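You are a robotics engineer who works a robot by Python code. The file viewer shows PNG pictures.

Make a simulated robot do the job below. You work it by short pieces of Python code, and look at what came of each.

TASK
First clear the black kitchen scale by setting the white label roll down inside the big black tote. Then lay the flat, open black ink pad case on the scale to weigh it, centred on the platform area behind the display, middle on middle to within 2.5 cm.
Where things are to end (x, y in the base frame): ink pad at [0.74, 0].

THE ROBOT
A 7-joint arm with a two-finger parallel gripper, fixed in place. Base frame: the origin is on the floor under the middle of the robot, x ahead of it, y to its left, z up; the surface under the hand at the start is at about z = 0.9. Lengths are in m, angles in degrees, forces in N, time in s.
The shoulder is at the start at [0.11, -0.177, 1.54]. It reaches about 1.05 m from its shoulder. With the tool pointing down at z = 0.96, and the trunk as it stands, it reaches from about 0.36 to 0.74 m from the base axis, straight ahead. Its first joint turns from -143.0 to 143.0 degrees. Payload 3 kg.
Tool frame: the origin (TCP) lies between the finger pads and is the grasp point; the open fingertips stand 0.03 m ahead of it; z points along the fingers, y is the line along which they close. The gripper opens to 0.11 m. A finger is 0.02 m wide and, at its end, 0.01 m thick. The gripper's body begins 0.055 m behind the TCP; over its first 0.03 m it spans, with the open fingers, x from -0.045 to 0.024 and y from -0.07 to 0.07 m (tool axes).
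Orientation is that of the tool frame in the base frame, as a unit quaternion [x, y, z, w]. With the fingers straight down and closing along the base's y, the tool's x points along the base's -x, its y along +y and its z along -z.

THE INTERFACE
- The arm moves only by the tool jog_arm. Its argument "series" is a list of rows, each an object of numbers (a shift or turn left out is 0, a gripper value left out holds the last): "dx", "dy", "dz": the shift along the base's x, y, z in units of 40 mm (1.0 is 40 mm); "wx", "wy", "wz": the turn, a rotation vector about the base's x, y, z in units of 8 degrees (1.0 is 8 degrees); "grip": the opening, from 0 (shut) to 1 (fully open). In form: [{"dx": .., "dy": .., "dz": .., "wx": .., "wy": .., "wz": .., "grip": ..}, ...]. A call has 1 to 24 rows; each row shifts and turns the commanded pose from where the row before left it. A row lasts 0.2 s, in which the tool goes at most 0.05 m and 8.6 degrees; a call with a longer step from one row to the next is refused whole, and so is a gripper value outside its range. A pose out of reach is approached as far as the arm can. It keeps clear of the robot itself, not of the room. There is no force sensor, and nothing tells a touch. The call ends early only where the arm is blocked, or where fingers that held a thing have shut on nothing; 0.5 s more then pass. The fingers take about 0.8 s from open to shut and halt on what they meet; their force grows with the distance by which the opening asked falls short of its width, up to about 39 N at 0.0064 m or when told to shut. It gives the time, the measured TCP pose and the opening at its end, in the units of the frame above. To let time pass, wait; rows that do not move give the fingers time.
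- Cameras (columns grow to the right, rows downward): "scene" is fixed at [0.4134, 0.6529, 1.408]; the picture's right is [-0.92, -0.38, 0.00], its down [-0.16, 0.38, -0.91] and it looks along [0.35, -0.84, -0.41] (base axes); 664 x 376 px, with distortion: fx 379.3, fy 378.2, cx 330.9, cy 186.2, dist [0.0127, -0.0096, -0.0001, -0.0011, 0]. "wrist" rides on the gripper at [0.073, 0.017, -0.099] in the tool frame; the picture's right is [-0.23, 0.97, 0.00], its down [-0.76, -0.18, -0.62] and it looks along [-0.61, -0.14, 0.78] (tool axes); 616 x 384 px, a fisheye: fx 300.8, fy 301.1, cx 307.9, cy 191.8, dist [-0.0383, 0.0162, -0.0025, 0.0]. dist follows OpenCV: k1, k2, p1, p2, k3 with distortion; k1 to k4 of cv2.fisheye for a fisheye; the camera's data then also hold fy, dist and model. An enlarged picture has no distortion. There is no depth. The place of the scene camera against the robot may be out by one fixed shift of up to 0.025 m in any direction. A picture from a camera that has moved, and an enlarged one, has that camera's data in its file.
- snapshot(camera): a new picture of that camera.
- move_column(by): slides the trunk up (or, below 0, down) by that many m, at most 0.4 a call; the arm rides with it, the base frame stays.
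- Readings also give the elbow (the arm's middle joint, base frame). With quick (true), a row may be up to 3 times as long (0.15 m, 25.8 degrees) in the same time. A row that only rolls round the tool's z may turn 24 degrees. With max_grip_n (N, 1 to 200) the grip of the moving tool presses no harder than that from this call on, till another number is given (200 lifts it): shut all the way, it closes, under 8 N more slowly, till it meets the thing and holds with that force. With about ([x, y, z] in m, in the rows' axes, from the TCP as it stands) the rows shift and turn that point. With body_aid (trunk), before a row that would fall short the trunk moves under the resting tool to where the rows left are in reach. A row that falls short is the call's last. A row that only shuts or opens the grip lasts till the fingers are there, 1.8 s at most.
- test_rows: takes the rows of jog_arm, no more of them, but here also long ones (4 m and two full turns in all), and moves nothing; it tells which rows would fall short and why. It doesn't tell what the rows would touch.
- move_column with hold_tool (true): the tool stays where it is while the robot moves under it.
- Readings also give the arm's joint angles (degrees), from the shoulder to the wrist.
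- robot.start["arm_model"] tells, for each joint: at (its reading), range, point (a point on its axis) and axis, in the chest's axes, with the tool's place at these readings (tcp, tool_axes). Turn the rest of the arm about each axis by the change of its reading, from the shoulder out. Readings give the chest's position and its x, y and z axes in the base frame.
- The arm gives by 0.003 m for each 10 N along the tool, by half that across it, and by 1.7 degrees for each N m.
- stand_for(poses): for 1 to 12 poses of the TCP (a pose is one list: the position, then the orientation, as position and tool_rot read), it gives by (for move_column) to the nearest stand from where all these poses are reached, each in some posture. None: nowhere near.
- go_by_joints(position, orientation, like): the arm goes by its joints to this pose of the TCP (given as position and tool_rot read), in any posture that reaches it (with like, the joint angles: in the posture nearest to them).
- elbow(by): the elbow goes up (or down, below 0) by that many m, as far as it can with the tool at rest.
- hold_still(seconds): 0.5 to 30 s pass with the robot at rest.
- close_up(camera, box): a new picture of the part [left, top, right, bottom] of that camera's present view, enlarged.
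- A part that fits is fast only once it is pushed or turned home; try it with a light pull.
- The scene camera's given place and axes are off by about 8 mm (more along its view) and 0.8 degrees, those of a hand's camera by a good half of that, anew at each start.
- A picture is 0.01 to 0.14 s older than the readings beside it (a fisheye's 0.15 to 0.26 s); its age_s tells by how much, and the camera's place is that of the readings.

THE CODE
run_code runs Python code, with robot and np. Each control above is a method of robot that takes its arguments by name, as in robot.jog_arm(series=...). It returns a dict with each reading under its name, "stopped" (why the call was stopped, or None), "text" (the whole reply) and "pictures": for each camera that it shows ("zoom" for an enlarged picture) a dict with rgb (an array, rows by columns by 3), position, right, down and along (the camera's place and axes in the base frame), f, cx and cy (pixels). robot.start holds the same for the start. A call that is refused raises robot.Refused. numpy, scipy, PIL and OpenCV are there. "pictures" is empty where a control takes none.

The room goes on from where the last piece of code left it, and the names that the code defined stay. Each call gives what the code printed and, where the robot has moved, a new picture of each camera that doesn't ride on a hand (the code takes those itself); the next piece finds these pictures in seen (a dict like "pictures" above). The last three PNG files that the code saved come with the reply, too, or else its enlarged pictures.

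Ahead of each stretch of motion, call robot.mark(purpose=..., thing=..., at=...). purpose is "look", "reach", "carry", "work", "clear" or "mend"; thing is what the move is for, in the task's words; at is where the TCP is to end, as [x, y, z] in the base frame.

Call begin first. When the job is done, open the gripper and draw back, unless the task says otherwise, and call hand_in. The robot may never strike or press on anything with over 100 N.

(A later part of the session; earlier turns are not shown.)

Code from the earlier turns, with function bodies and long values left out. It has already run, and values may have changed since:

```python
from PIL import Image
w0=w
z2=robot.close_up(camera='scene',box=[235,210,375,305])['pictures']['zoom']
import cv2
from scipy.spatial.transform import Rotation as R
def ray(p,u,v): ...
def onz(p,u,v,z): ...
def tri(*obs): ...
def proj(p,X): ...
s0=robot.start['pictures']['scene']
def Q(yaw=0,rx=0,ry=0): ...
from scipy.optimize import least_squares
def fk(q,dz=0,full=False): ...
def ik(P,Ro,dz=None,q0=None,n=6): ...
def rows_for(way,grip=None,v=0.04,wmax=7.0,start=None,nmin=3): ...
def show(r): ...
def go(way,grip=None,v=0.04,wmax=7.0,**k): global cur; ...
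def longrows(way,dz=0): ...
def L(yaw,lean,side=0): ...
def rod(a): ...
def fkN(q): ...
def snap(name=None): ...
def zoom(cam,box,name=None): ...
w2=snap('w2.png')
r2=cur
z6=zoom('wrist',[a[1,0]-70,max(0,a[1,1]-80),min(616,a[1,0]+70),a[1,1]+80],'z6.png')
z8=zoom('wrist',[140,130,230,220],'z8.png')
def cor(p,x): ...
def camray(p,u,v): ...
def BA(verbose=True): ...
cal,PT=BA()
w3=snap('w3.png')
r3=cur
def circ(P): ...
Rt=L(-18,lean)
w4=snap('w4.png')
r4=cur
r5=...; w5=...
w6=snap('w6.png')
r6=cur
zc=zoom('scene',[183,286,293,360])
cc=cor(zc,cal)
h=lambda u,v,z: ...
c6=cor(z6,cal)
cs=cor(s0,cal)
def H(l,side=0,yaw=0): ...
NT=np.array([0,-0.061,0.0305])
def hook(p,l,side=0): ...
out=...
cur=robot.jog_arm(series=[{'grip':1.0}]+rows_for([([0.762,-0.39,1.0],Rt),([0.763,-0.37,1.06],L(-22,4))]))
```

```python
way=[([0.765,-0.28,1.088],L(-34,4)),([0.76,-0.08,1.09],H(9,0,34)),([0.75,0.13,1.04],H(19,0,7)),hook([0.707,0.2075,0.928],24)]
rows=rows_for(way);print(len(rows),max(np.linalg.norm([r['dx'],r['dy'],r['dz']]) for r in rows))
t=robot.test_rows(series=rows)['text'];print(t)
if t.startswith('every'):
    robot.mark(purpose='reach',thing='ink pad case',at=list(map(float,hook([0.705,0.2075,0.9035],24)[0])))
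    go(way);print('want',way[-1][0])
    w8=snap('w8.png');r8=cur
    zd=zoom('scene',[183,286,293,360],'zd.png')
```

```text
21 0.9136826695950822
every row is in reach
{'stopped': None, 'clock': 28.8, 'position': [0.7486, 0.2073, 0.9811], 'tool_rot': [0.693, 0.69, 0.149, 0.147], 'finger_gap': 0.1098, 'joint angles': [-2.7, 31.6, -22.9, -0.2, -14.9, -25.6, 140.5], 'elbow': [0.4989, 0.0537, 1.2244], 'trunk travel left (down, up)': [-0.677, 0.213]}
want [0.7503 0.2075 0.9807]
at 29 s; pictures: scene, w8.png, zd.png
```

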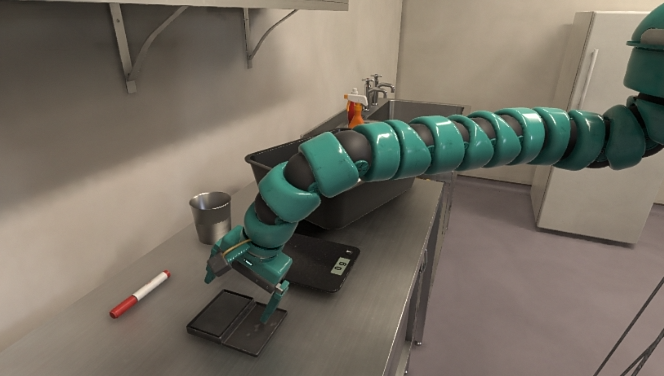

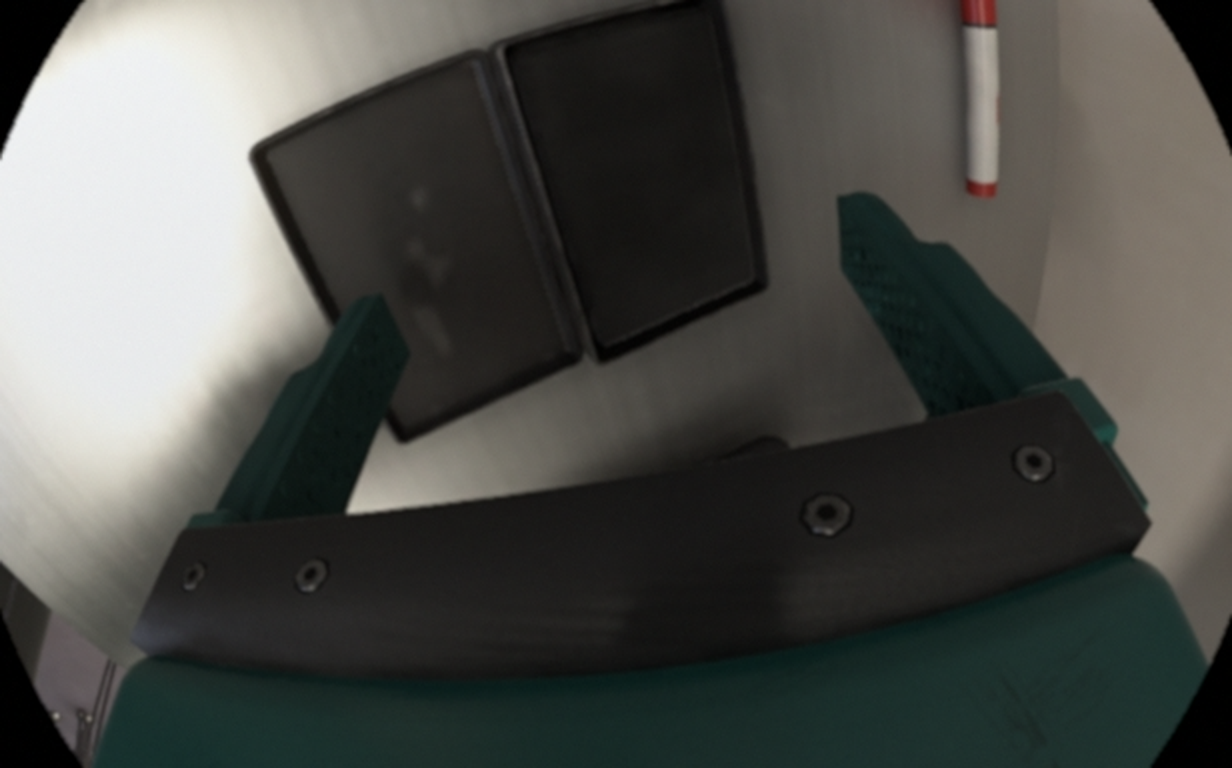

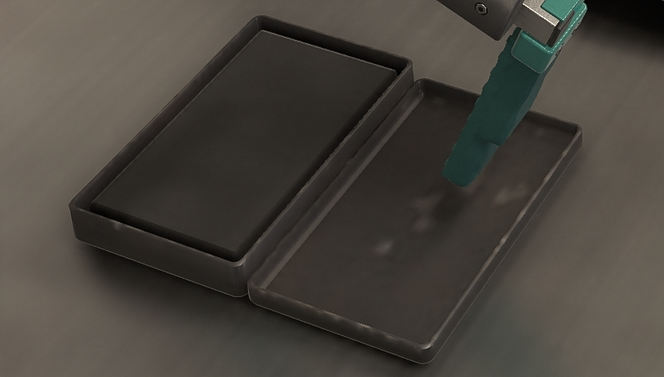

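```python
def overlay(p,Xs,name,gain=1.0,s=2,segs=()):
    im=cv2.resize((255*np.clip((p['rgb']/255.)**0.7*gain,0,1)).astype(np.uint8),None,fx=s,fy=s,interpolation=cv2.INTER_CUBIC)
    c=cor(p,cal)
    for u,v in proj(c,Xs): cv2.circle(im,(int(round(u*s+.5)),int(round(v*s+.5))),2,(255,0,0),-1)
    for a,b in segs:
        for u,v in proj(c,np.linspace(a,b,14)): cv2.circle(im,(int(round(u*s+.5)),int(round(v*s+.5))),1,(255,255,0),-1)
    Image.fromarray(im).save(name)
def padsegs(cx=0.759,cy=0.2078,yaw=0,z=0.9):
    Ro=R.from_euler('z',yaw,degrees=True);S=[]
    for x0,x1,hh in((0,0.0715,0.015),(-0.0715,0,0.007)):
        c=Ro.apply([[x0,-.0543,hh],[x1,-.0543,hh],[x1,.0543,hh],[x0,.0543,hh]])+[cx,cy,z]
        S+=[(c[i],c[(i+1)%4]) for i in range(4)]
    return S
def tipsof(r):
    return np.array(r['position'])+R.from_quat(r['tool_rot']).apply([[sx*.0097,sy*(r['finger_gap']/2+o),.0305] for sx in(1,-1) for sy in(1,-1) for o in(0,.008)])
ze=zoom('wrist',[115,0,395,230])
overlay(ze,tipsof(r8),'ze.png',1.3,segs=padsegs());overlay(zd,tipsof(r8),'zd.png',1.3,segs=padsegs())
```

```text
at 29 s; pictures: ze.png, zd.png
```

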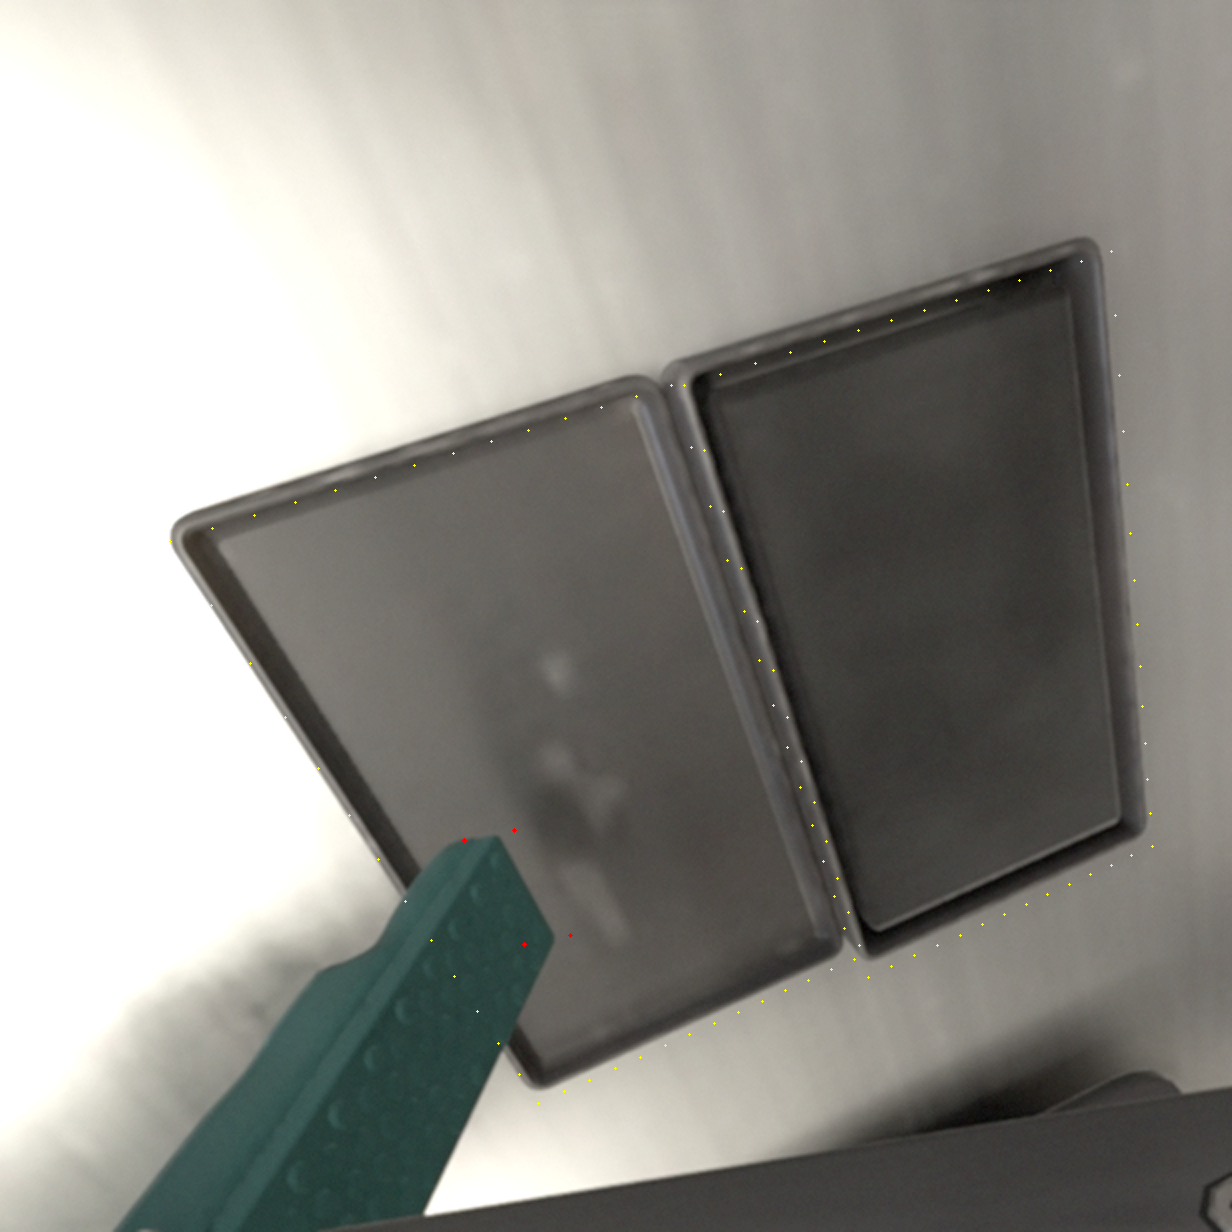

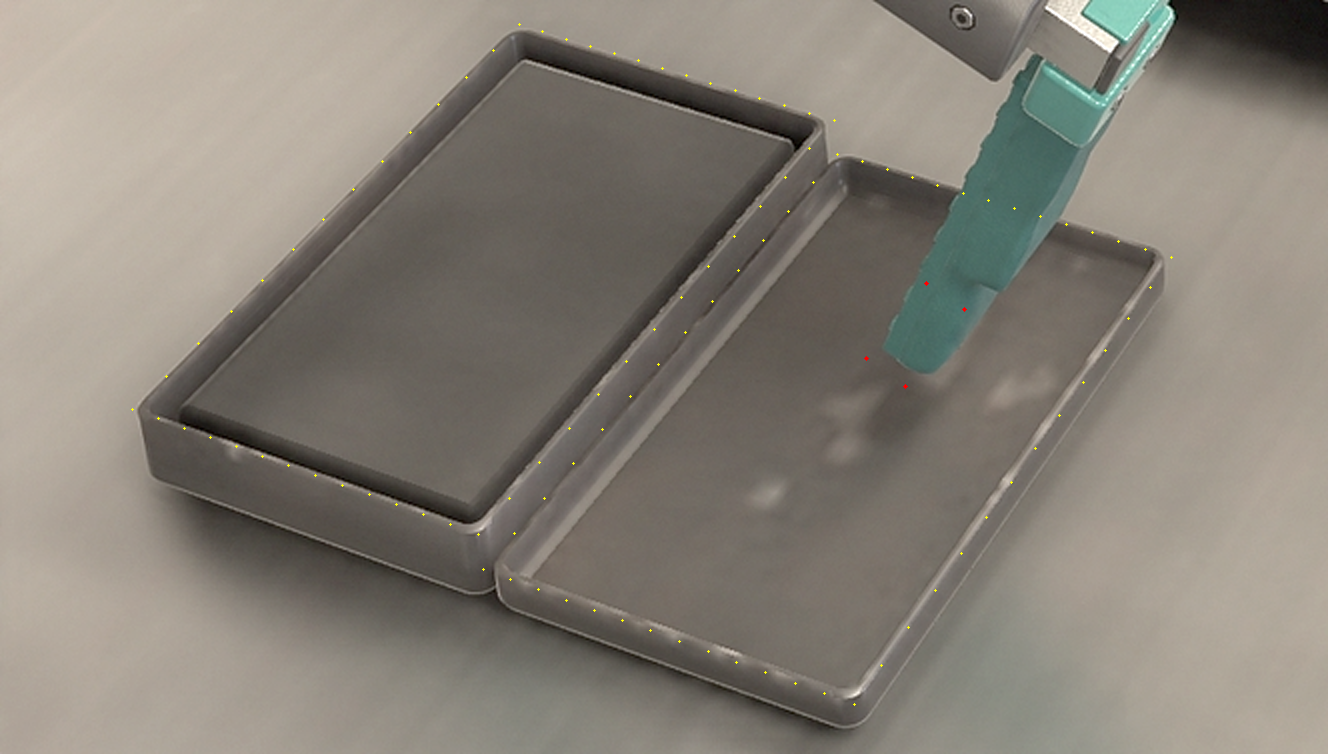

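```python
for w,r in[(w0,robot.start),(w2,r2),(z8,r2),(w3,r3),(w4,r4),(w5,r5),(w6,r6),(w8,r8),(ze,r8)]:
    Ro=R.from_quat(r['tool_rot']);print(Ro.inv().apply(w['position']-np.array(r['position'])),Ro.inv().apply(w['along']),Ro.inv().apply(w['right']))
# rim lines in ze (2x px): (edge id, points)
def fitpad(p,E,x0=(0.759,0.208,0,0.9),free=False,c=None):
    c=c or cor(p,cal)
    rr=[(i,ray(c,(u-.5)/2,(v-.5)/2)) for i,ps in E.items() for u,v in ps]
    def f(x):
        S=padsegs(*x);o=[]
        for i,(oo,d) in rr:
            a,b=S[i];n=np.cross(b-a,d);o.append((a-oo)@n/np.linalg.norm(n))
        return np.array(o)
    r=least_squares(f,x0,x_scale=[.01,.01,5,.01]);return r.x,(r.fun*1000).round(1)
E={0:[(900,947),(1120,843)],1:[(1104,290),(1145,790)],2:[(720,347),(1050,245)],4:[(570,1079),(820,962)],6:[(220,500),(600,383)],7:[(190,580),(400,893)]}
print(fitpad(ze,E))
```

```text
[ 0.0723  0.0191 -0.0983] [-0.6072 -0.1451  0.7812] [-0.2281  0.9736  0.0036]
[ 0.0734  0.0193 -0.0974] [-0.6066 -0.1435  0.782 ] [-0.2274  0.9737  0.0023]
[ 0.0734  0.0193 -0.0974] [-0.6066 -0.1435  0.782 ] [-0.2274  0.9737  0.0023]
[ 0.0728  0.0192 -0.0959] [-0.607  -0.1442  0.7816] [-0.2286  0.9735  0.0021]
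[ 0.0732  0.0162 -0.0981] [-0.6074 -0.1401  0.7819] [-0.2255  0.9742 -0.0005]
[ 0.0734  0.0174 -0.1005] [-0.6077 -0.1421  0.7814] [-0.2274  0.9738  0.0003]
[ 0.0733  0.0178 -0.0985] [-0.6086 -0.1422  0.7806] [-0.2269  0.9739  0.0005]
[ 0.0745  0.0179 -0.0993] [-0.6069 -0.1426  0.7819] [-0.2256  0.9742  0.0025]
[ 0.0745  0.0179 -0.0993] [-0.6069 -0.1426  0.7819] [-0.2256  0.9742  0.0025]
(array([0.7586, 0.2105, 0.514 , 0.8991]), array([-0.1, -0.3, -0.2, -0.1,  0.1, -0.3,  0.5,  0.3,  0.5,  0. , -0.1,
       -0.2]))
at 29 s; pictures: none, as the robot has not moved
```

```python
c2=cor(w2,cal);A2=np.array([c2['right'],c2['down'],c2['along']]).T
TCPc=np.linalg.solve(A2,np.array(r2['position'])-c2['position']);RTc=np.linalg.solve(A2,R.from_quat(r2['tool_rot']).as_matrix())
def toolfrom(p,gap=0.11):
    c=cor(p,cal);A=np.array([c['right'],c['down'],c['along']]).T
    return {'position':c['position']+A@TCPc,'tool_rot':R.from_matrix(A@RTc).as_quat(),'finger_gap':gap}
def nt(r): return np.array(r['position'])+R.from_quat(r['tool_rot']).apply(NT)
print(nt(toolfrom(ze)),nt(r8))
robot.mark(purpose='reach',thing='ink pad case',at=list(map(float,hook([0.70,0.208,0.903],24)[0])))
go([hook([0.700,0.2085,0.903],24)],v=0.012)
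w9=snap();r9=cur;print(nt(toolfrom(w9)),nt(r9))
zf=zoom('wrist',[85,20,395,260]);zg=zoom('scene',[183,286,293,360])
overlay(zf,tipsof(toolfrom(zf)),'zf.png',1.3,segs=padsegs(0.7586,0.2105,0.5,0.8995));overlay(zg,tipsof(r9),'zg.png',1.3,segs=padsegs())
```

```text
[0.7034 0.2086 0.9296] [0.7054 0.2076 0.9283]
{'stopped': None, 'clock': 30.7, 'position': [0.7448, 0.2075, 0.9585], 'tool_rot': [0.693, 0.691, 0.145, 0.144], 'finger_gap': 0.1097, 'joint angles': [-2.9, 31.0, -22.9, -0.6, -16.2, -24.8, 141.4], 'elbow': [0.4944, 0.0531, 1.2105], 'trunk travel left (down, up)': [-0.677, 0.213]}
[0.6981 0.2086 0.9057] [0.7011 0.2077 0.9061]
at 31 s; pictures: scene, zf.png, zg.png
```

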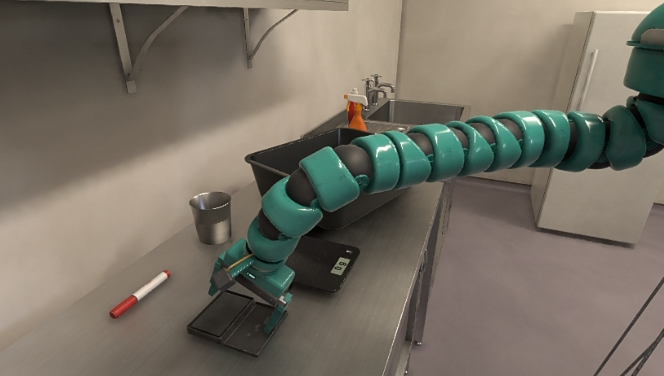

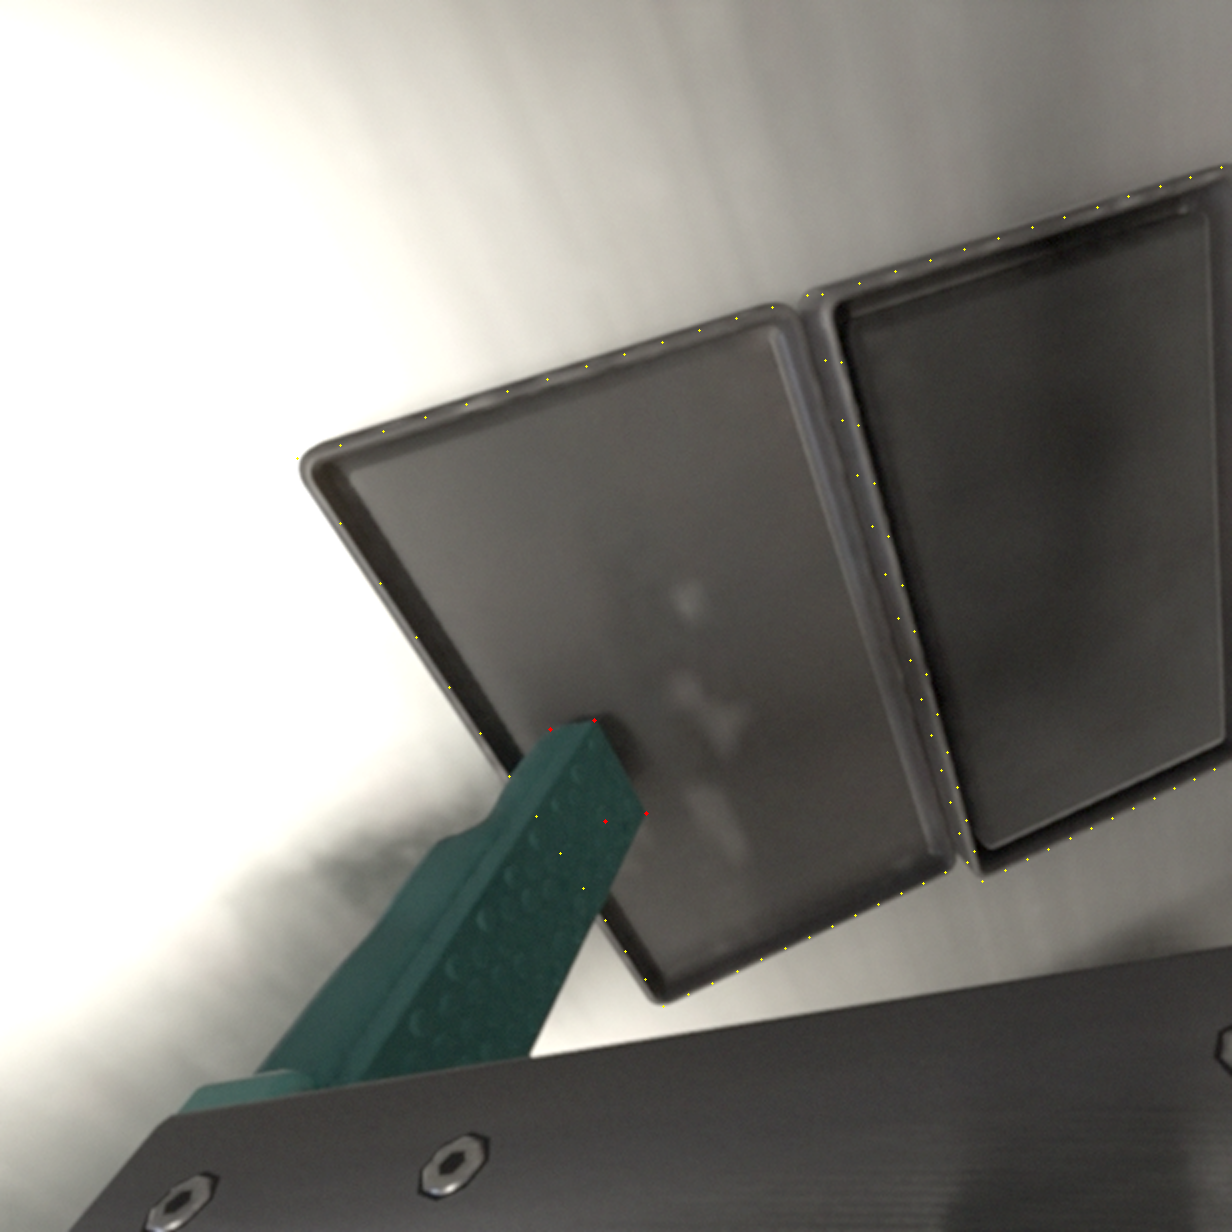

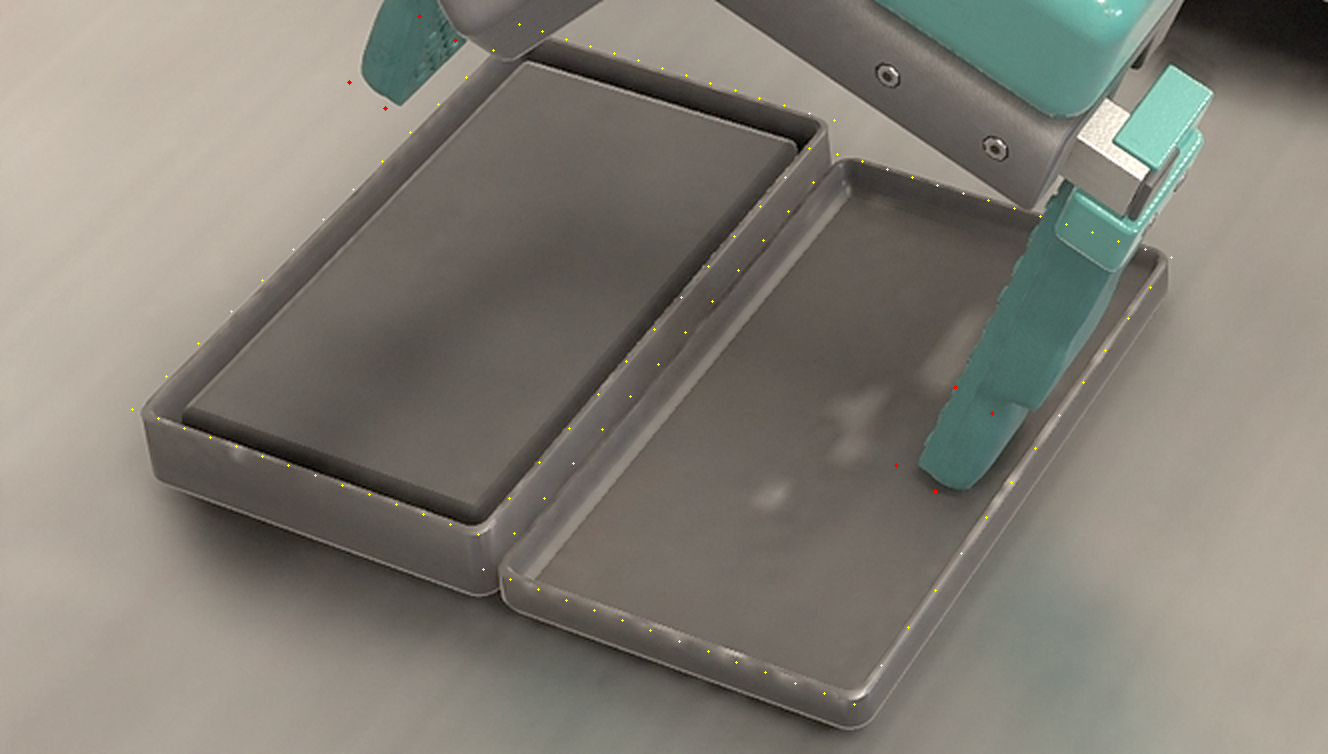

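```python
NT=np.array([0,-0.0635,0.0305])
p0=np.array([0.70,0.2085,0.903])
way=[hook(p0+[-0.114*s,0,0.0005*min(1,4*s)],24-13*s) for s in np.linspace(0,1,7)[1:]]
rows=rows_for(way,v=0.016,start=hook(p0,24))
t=robot.test_rows(series=rows)['text'];print(len(rows),t)
if t.startswith('every'):
    robot.mark(purpose='work',thing='ink pad case',at=list(map(float,way[-1][0])))
    cur=robot.jog_arm(series=rows);show(cur);print('want',way[-1][0])
    w10=snap();r10=cur;print(nt(toolfrom(w10)),nt(r10))
    zh=zoom('wrist',[125,0,465,260]);a=proj(cs,[0.65,0.208,0.91])[0];zi=zoom('scene',[a[0]-60,min(a[1]-40,296),a[0]+60,min(376,a[1]+40)])
    overlay(zh,tipsof(toolfrom(zh)),'zh.png',1.3,segs=padsegs(0.649,0.2105,0.5,0.8995));overlay(zi,tipsof(r10),'zi.png',1.3,segs=padsegs(0.649))
```

```text
9 every row is in reach
{'stopped': None, 'clock': 32.8, 'position': [0.6395, 0.2071, 0.9452], 'tool_rot': [0.703, 0.705, 0.066, 0.064], 'finger_gap': 0.1097, 'joint angles': [11.9, 29.4, -34.0, 1.9, -10.5, -30.3, 145.0], 'elbow': [0.4668, 0.0336, 1.201], 'trunk travel left (down, up)': [-0.677, 0.213]}
want [0.6425 0.2085 0.9456]
[0.5819 0.2075 0.9044] [0.5827 0.207  0.9036]
at 33 s; pictures: scene, zh.png, zi.png
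```

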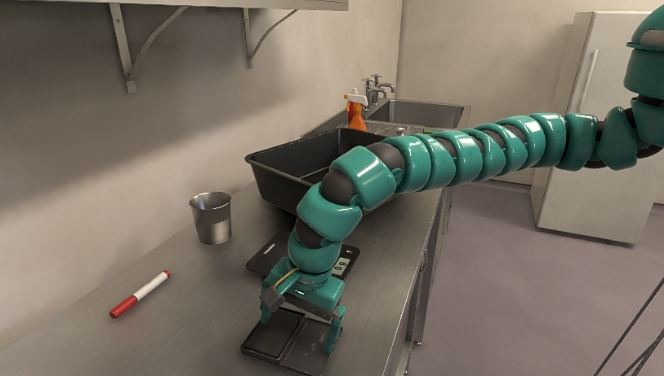

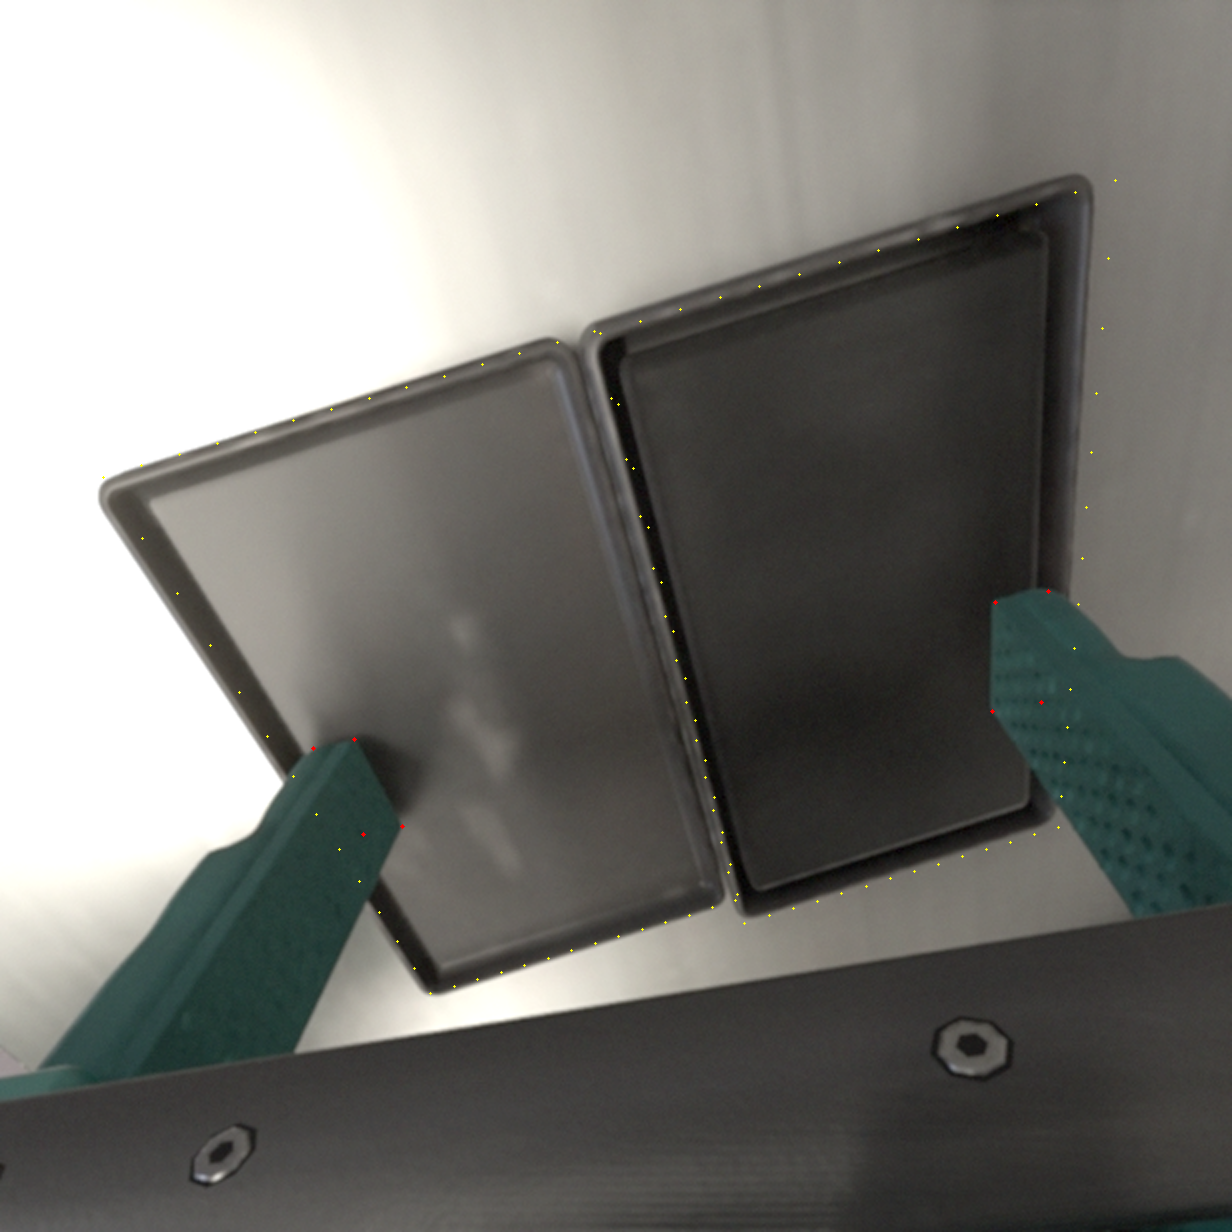

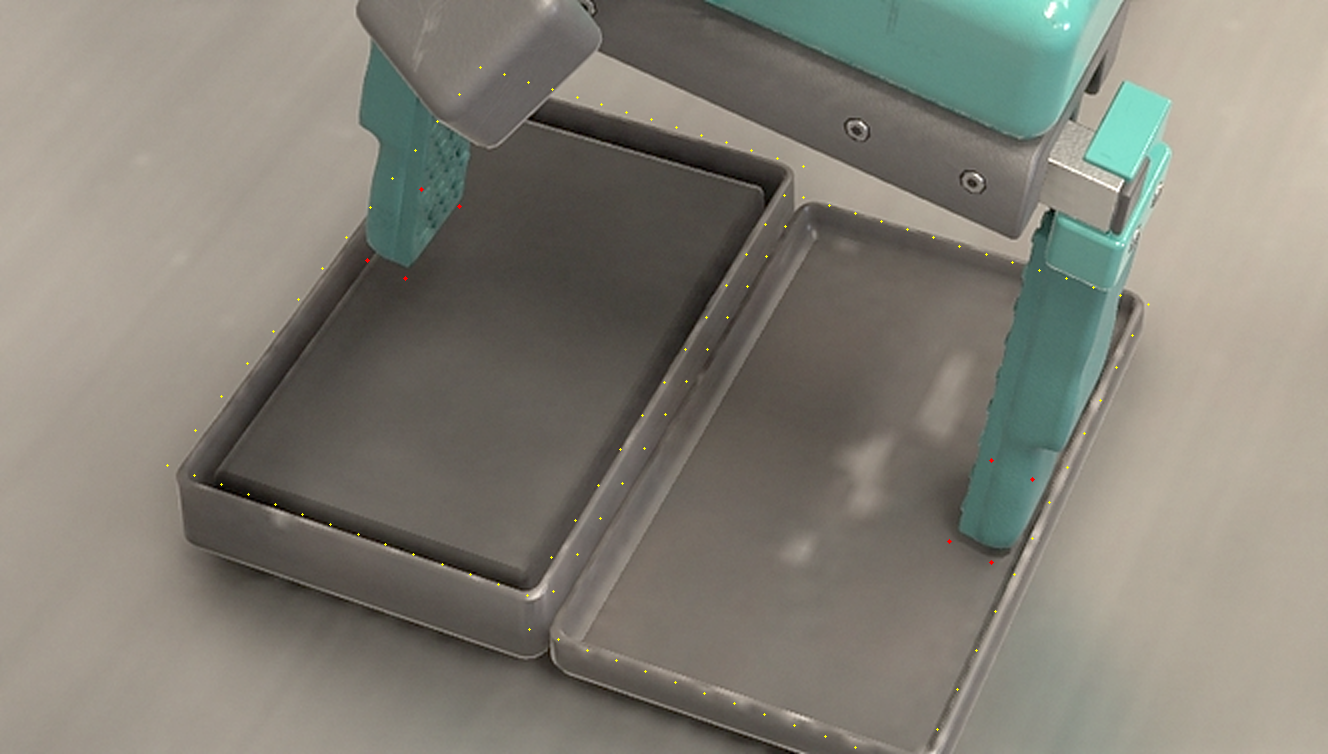

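```python
E={0:[(780,911),(1030,830)],1:[(1092,240),(1073,570)],2:[(630,311),(1040,183)],4:[(470,985),(700,912)],6:[(150,461),(520,343)],7:[(125,540),(280,775),(410,967)]}
print(fitpad(zh,E,(0.647,0.21,0,0.9)))
G=[0.683,0.208,0.939]
way=[([0.652,0.2075,0.951],H(9)),([0.678,0.208,0.949],H(3)),(G,H(0))]
later=[([0.685,0.195,0.98],H(0)),([0.74,0.10,0.985],H(0)),([0.775,0.0,0.975],H(0)),([0.775,0,0.956],H(0)),([0.765,0,1.05],H(0))]
t=robot.test_rows(series=longrows(way+later))['text'];print(t)
if t.startswith('every'):
    robot.mark(purpose='reach',thing='ink pad case',at=G)
    go(way,v=0.016,wmax=4)
    w11=snap();r11=cur;print(toolfrom(w11))
    zj=zoom('wrist',[85,0,445,260]);zk=zoom('scene',[a[0]-60,296,a[0]+60,376])
    overlay(zj,tipsof(toolfrom(zj)),'zj.png',1.3,segs=padsegs(0.647,0.2105,0.5,0.8995));overlay(zk,tipsof(r11),'zk.png',1.3)
```

```text
(array([0.6475, 0.2115, 1.5499, 0.9001]), array([ 0.2,  0.1, -0.5, -0.2,  0.3, -0.1,  0.3,  0.5,  0.4,  0.3, -0.3,
       -0.1, -0.3]))
every row is in reach
{'stopped': None, 'clock': 34.6, 'position': [0.6859, 0.2103, 0.9382], 'tool_rot': [0.706, 0.708, 0.001, 0.002], 'finger_gap': 0.1099, 'joint angles': [-19.8, 30.4, -9.8, 0.8, 0.1, -31.4, 129.3], 'elbow': [0.5118, 0.07, 1.2098], 'trunk travel left (down, up)': [-0.677, 0.213]}
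{'position': array([0.6843, 0.211 , 0.9393]), 'tool_rot': array([0.7066, 0.7076, 0.0029, 0.0029]), 'finger_gap': 0.11}
at 35 s; pictures: scene, zj.png, zk.png
```

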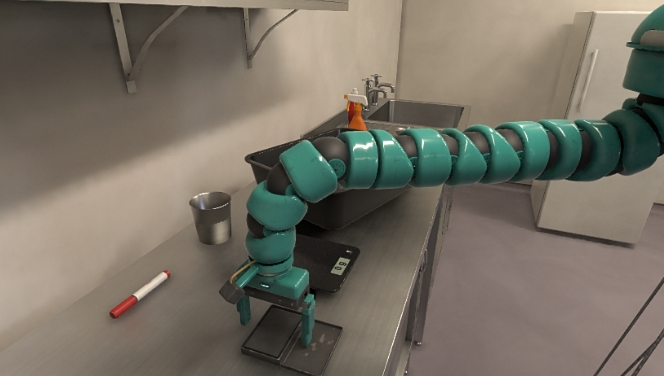

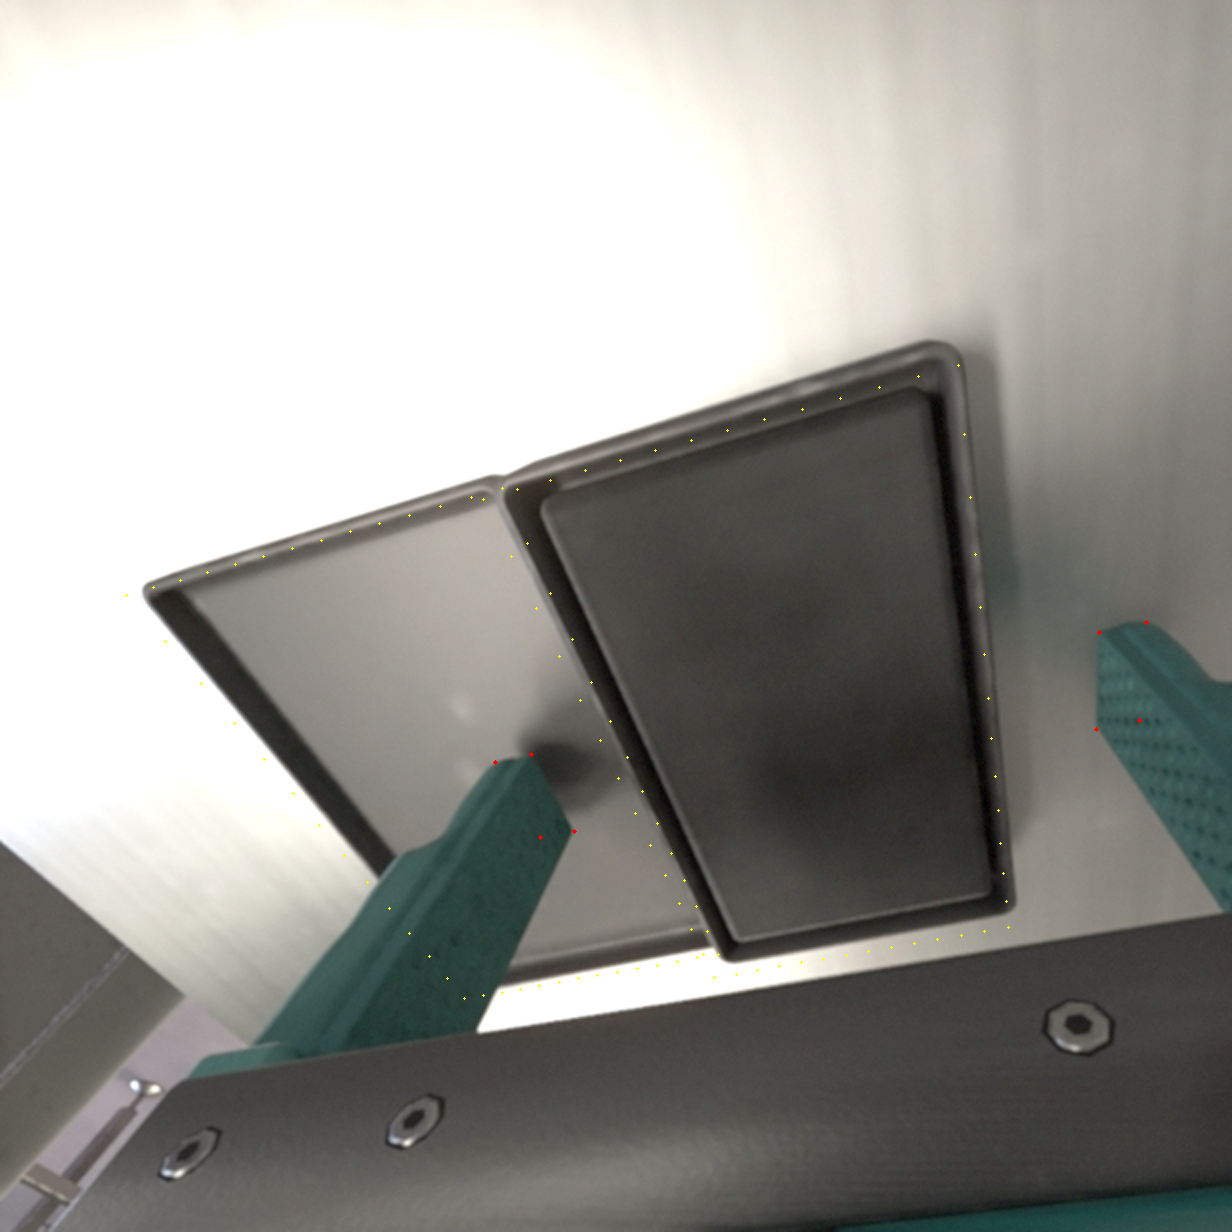

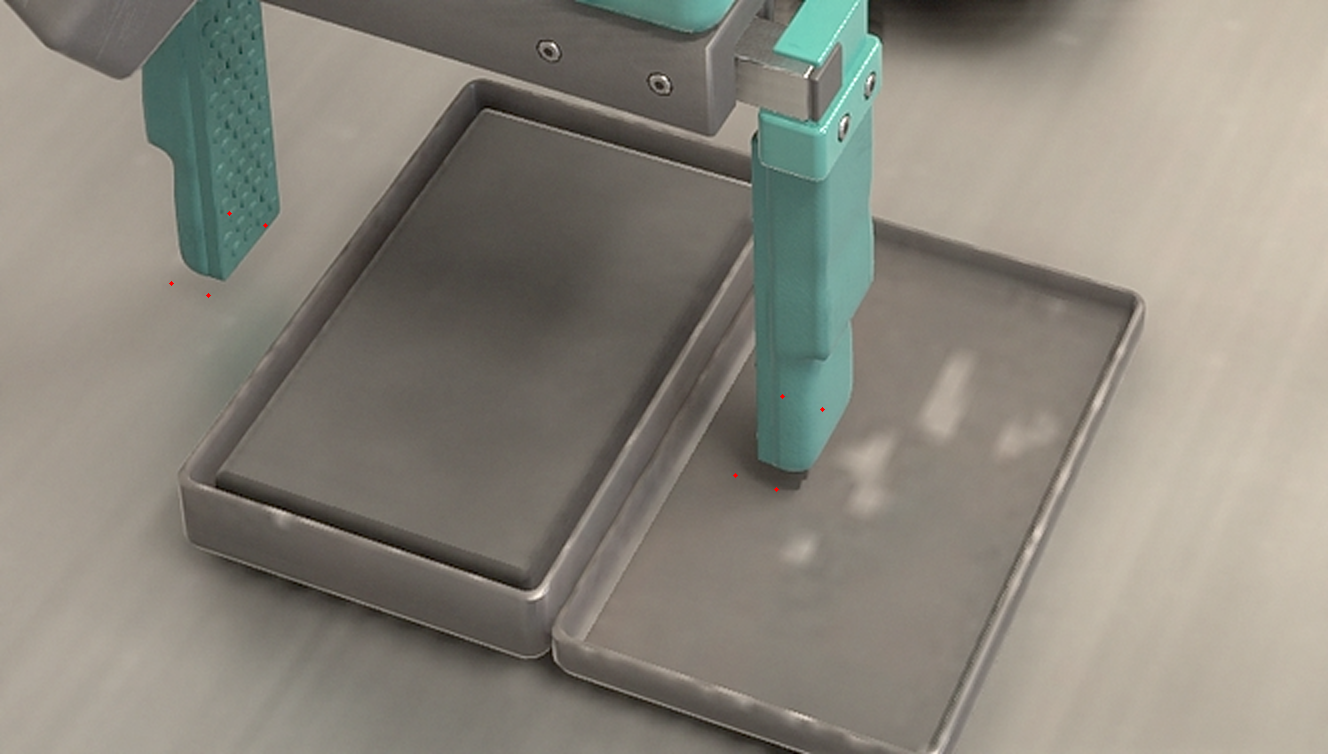

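```python
cur=robot.jog_arm(series=[{'grip':0.0}],max_grip_n=20);show(cur);r12=cur
zl=zoom('wrist',[85,0,445,260]);zm=zoom('scene',[a[0]-60,296,a[0]+60,376])
print(toolfrom(zl))
overlay(zl,tipsof(toolfrom(zl,cur['finger_gap'])),'zl.png',1.3);overlay(zm,tipsof(r12),'zm.png',1.3)
# scale outline from the scene camera
cz=cor(z2,cal)
print('scale edges',[onz(cz,u,v,0.9176).round(4) for u,v in[(130,250),(420,319),(475,296),(545,180),(400,116),(520,144),(110,203),(200,112)]])
```

```text
{'stopped': None, 'clock': 37.5, 'position': [0.685, 0.2089, 0.94], 'tool_rot': [0.707, 0.707, 0.001, 0.001], 'finger_gap': 0.0723, 'joint angles': [-19.7, 30.6, -9.8, 0.6, 0.3, -31.3, 129.3], 'elbow': [0.5137, 0.0731, 1.2148], 'trunk travel left (down, up)': [-0.677, 0.213]}
{'position': array([0.6845, 0.2087, 0.942 ]), 'tool_rot': array([0.7067, 0.7075, 0.0027, 0.0028]), 'finger_gap': 0.11}
scale edges [array([0.7999, 0.092 , 0.9176]), array([0.6372, 0.0835, 0.9176]), array([0.6181, 0.0564, 0.9176]), array([ 0.6168, -0.0545,  0.9176]), array([ 0.7196, -0.0842,  0.9176]), array([ 0.642 , -0.0838,  0.9176]), array([0.8328, 0.0604, 0.9176]), array([ 0.8341, -0.0406,  0.9176])]
at 38 s; pictures: scene, zl.png, zm.png
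```

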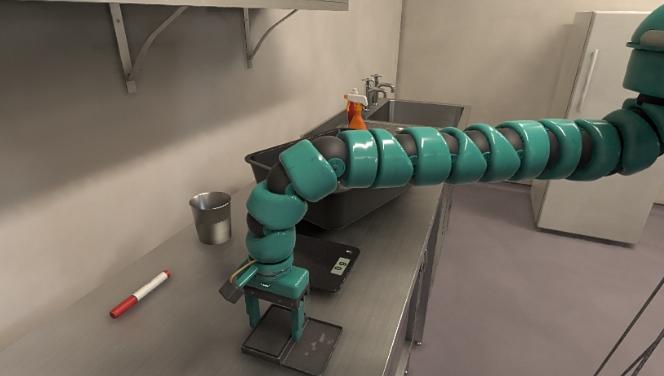

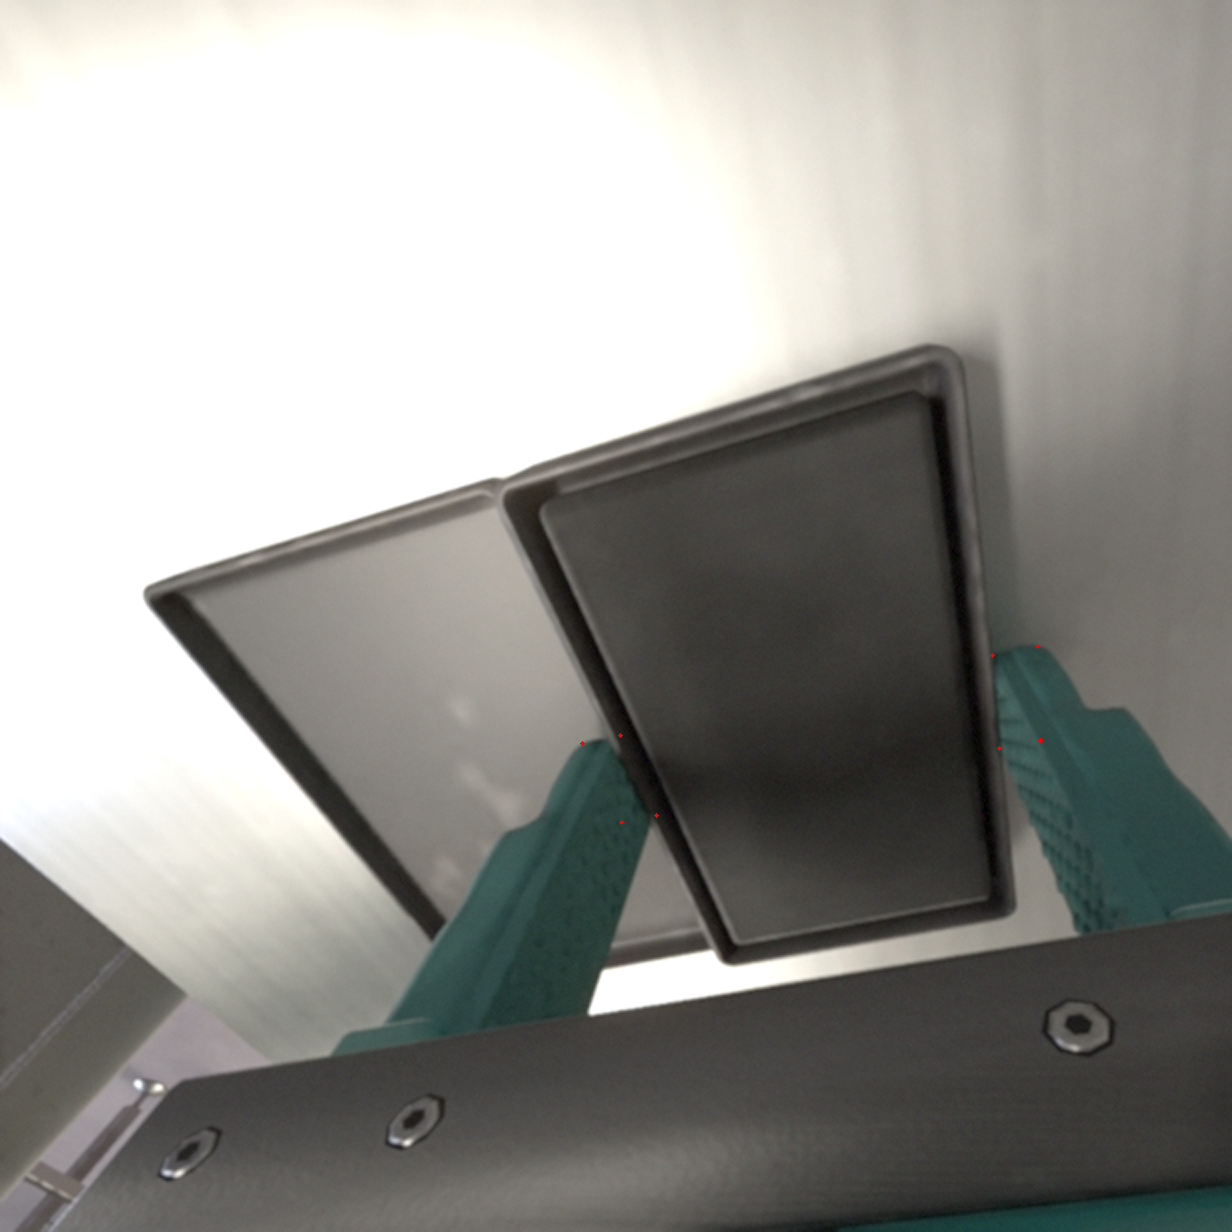

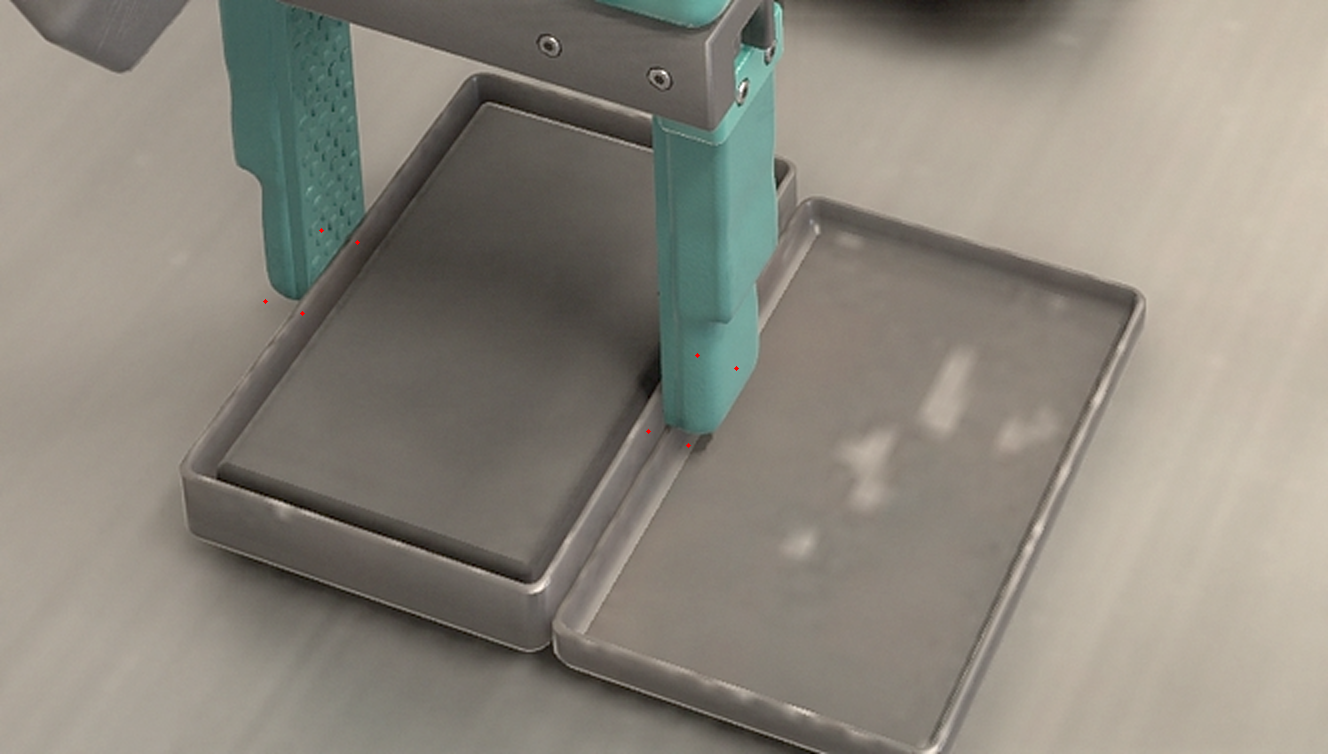

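```python
robot.mark(purpose='carry',thing='ink pad case',at=[0.776,0,0.957])
go([([0.686,0.205,0.962],H(0)),([0.70,0.175,0.98],H(0))],v=0.016)
zn=zoom('wrist',[85,0,445,260]);zo=zoom('scene',[a[0]-70,250,a[0]+70,360])
print(toolfrom(zn))
overlay(zn,tipsof(toolfrom(zn,cur['finger_gap'])),'zn.png',1.3);overlay(zo,tipsof(cur),'zo.png',1.3)
```

```text
{'stopped': None, 'clock': 40.0, 'position': [0.6988, 0.1744, 0.9795], 'tool_rot': [0.707, 0.708, -0.002, 0.002], 'finger_gap': 0.0723, 'joint angles': [-10.1, 31.2, -14.2, 1.8, 1.5, -33.5, 128.8], 'elbow': [0.5238, 0.0436, 1.2376], 'trunk travel left (down, up)': [-0.677, 0.213]}
{'position': array([0.6957, 0.1752, 0.981 ]), 'tool_rot': array([ 0.7071,  0.7071, -0.0008,  0.0022]), 'finger_gap': 0.11}
at 40 s; pictures: scene, zn.png, zo.png
```

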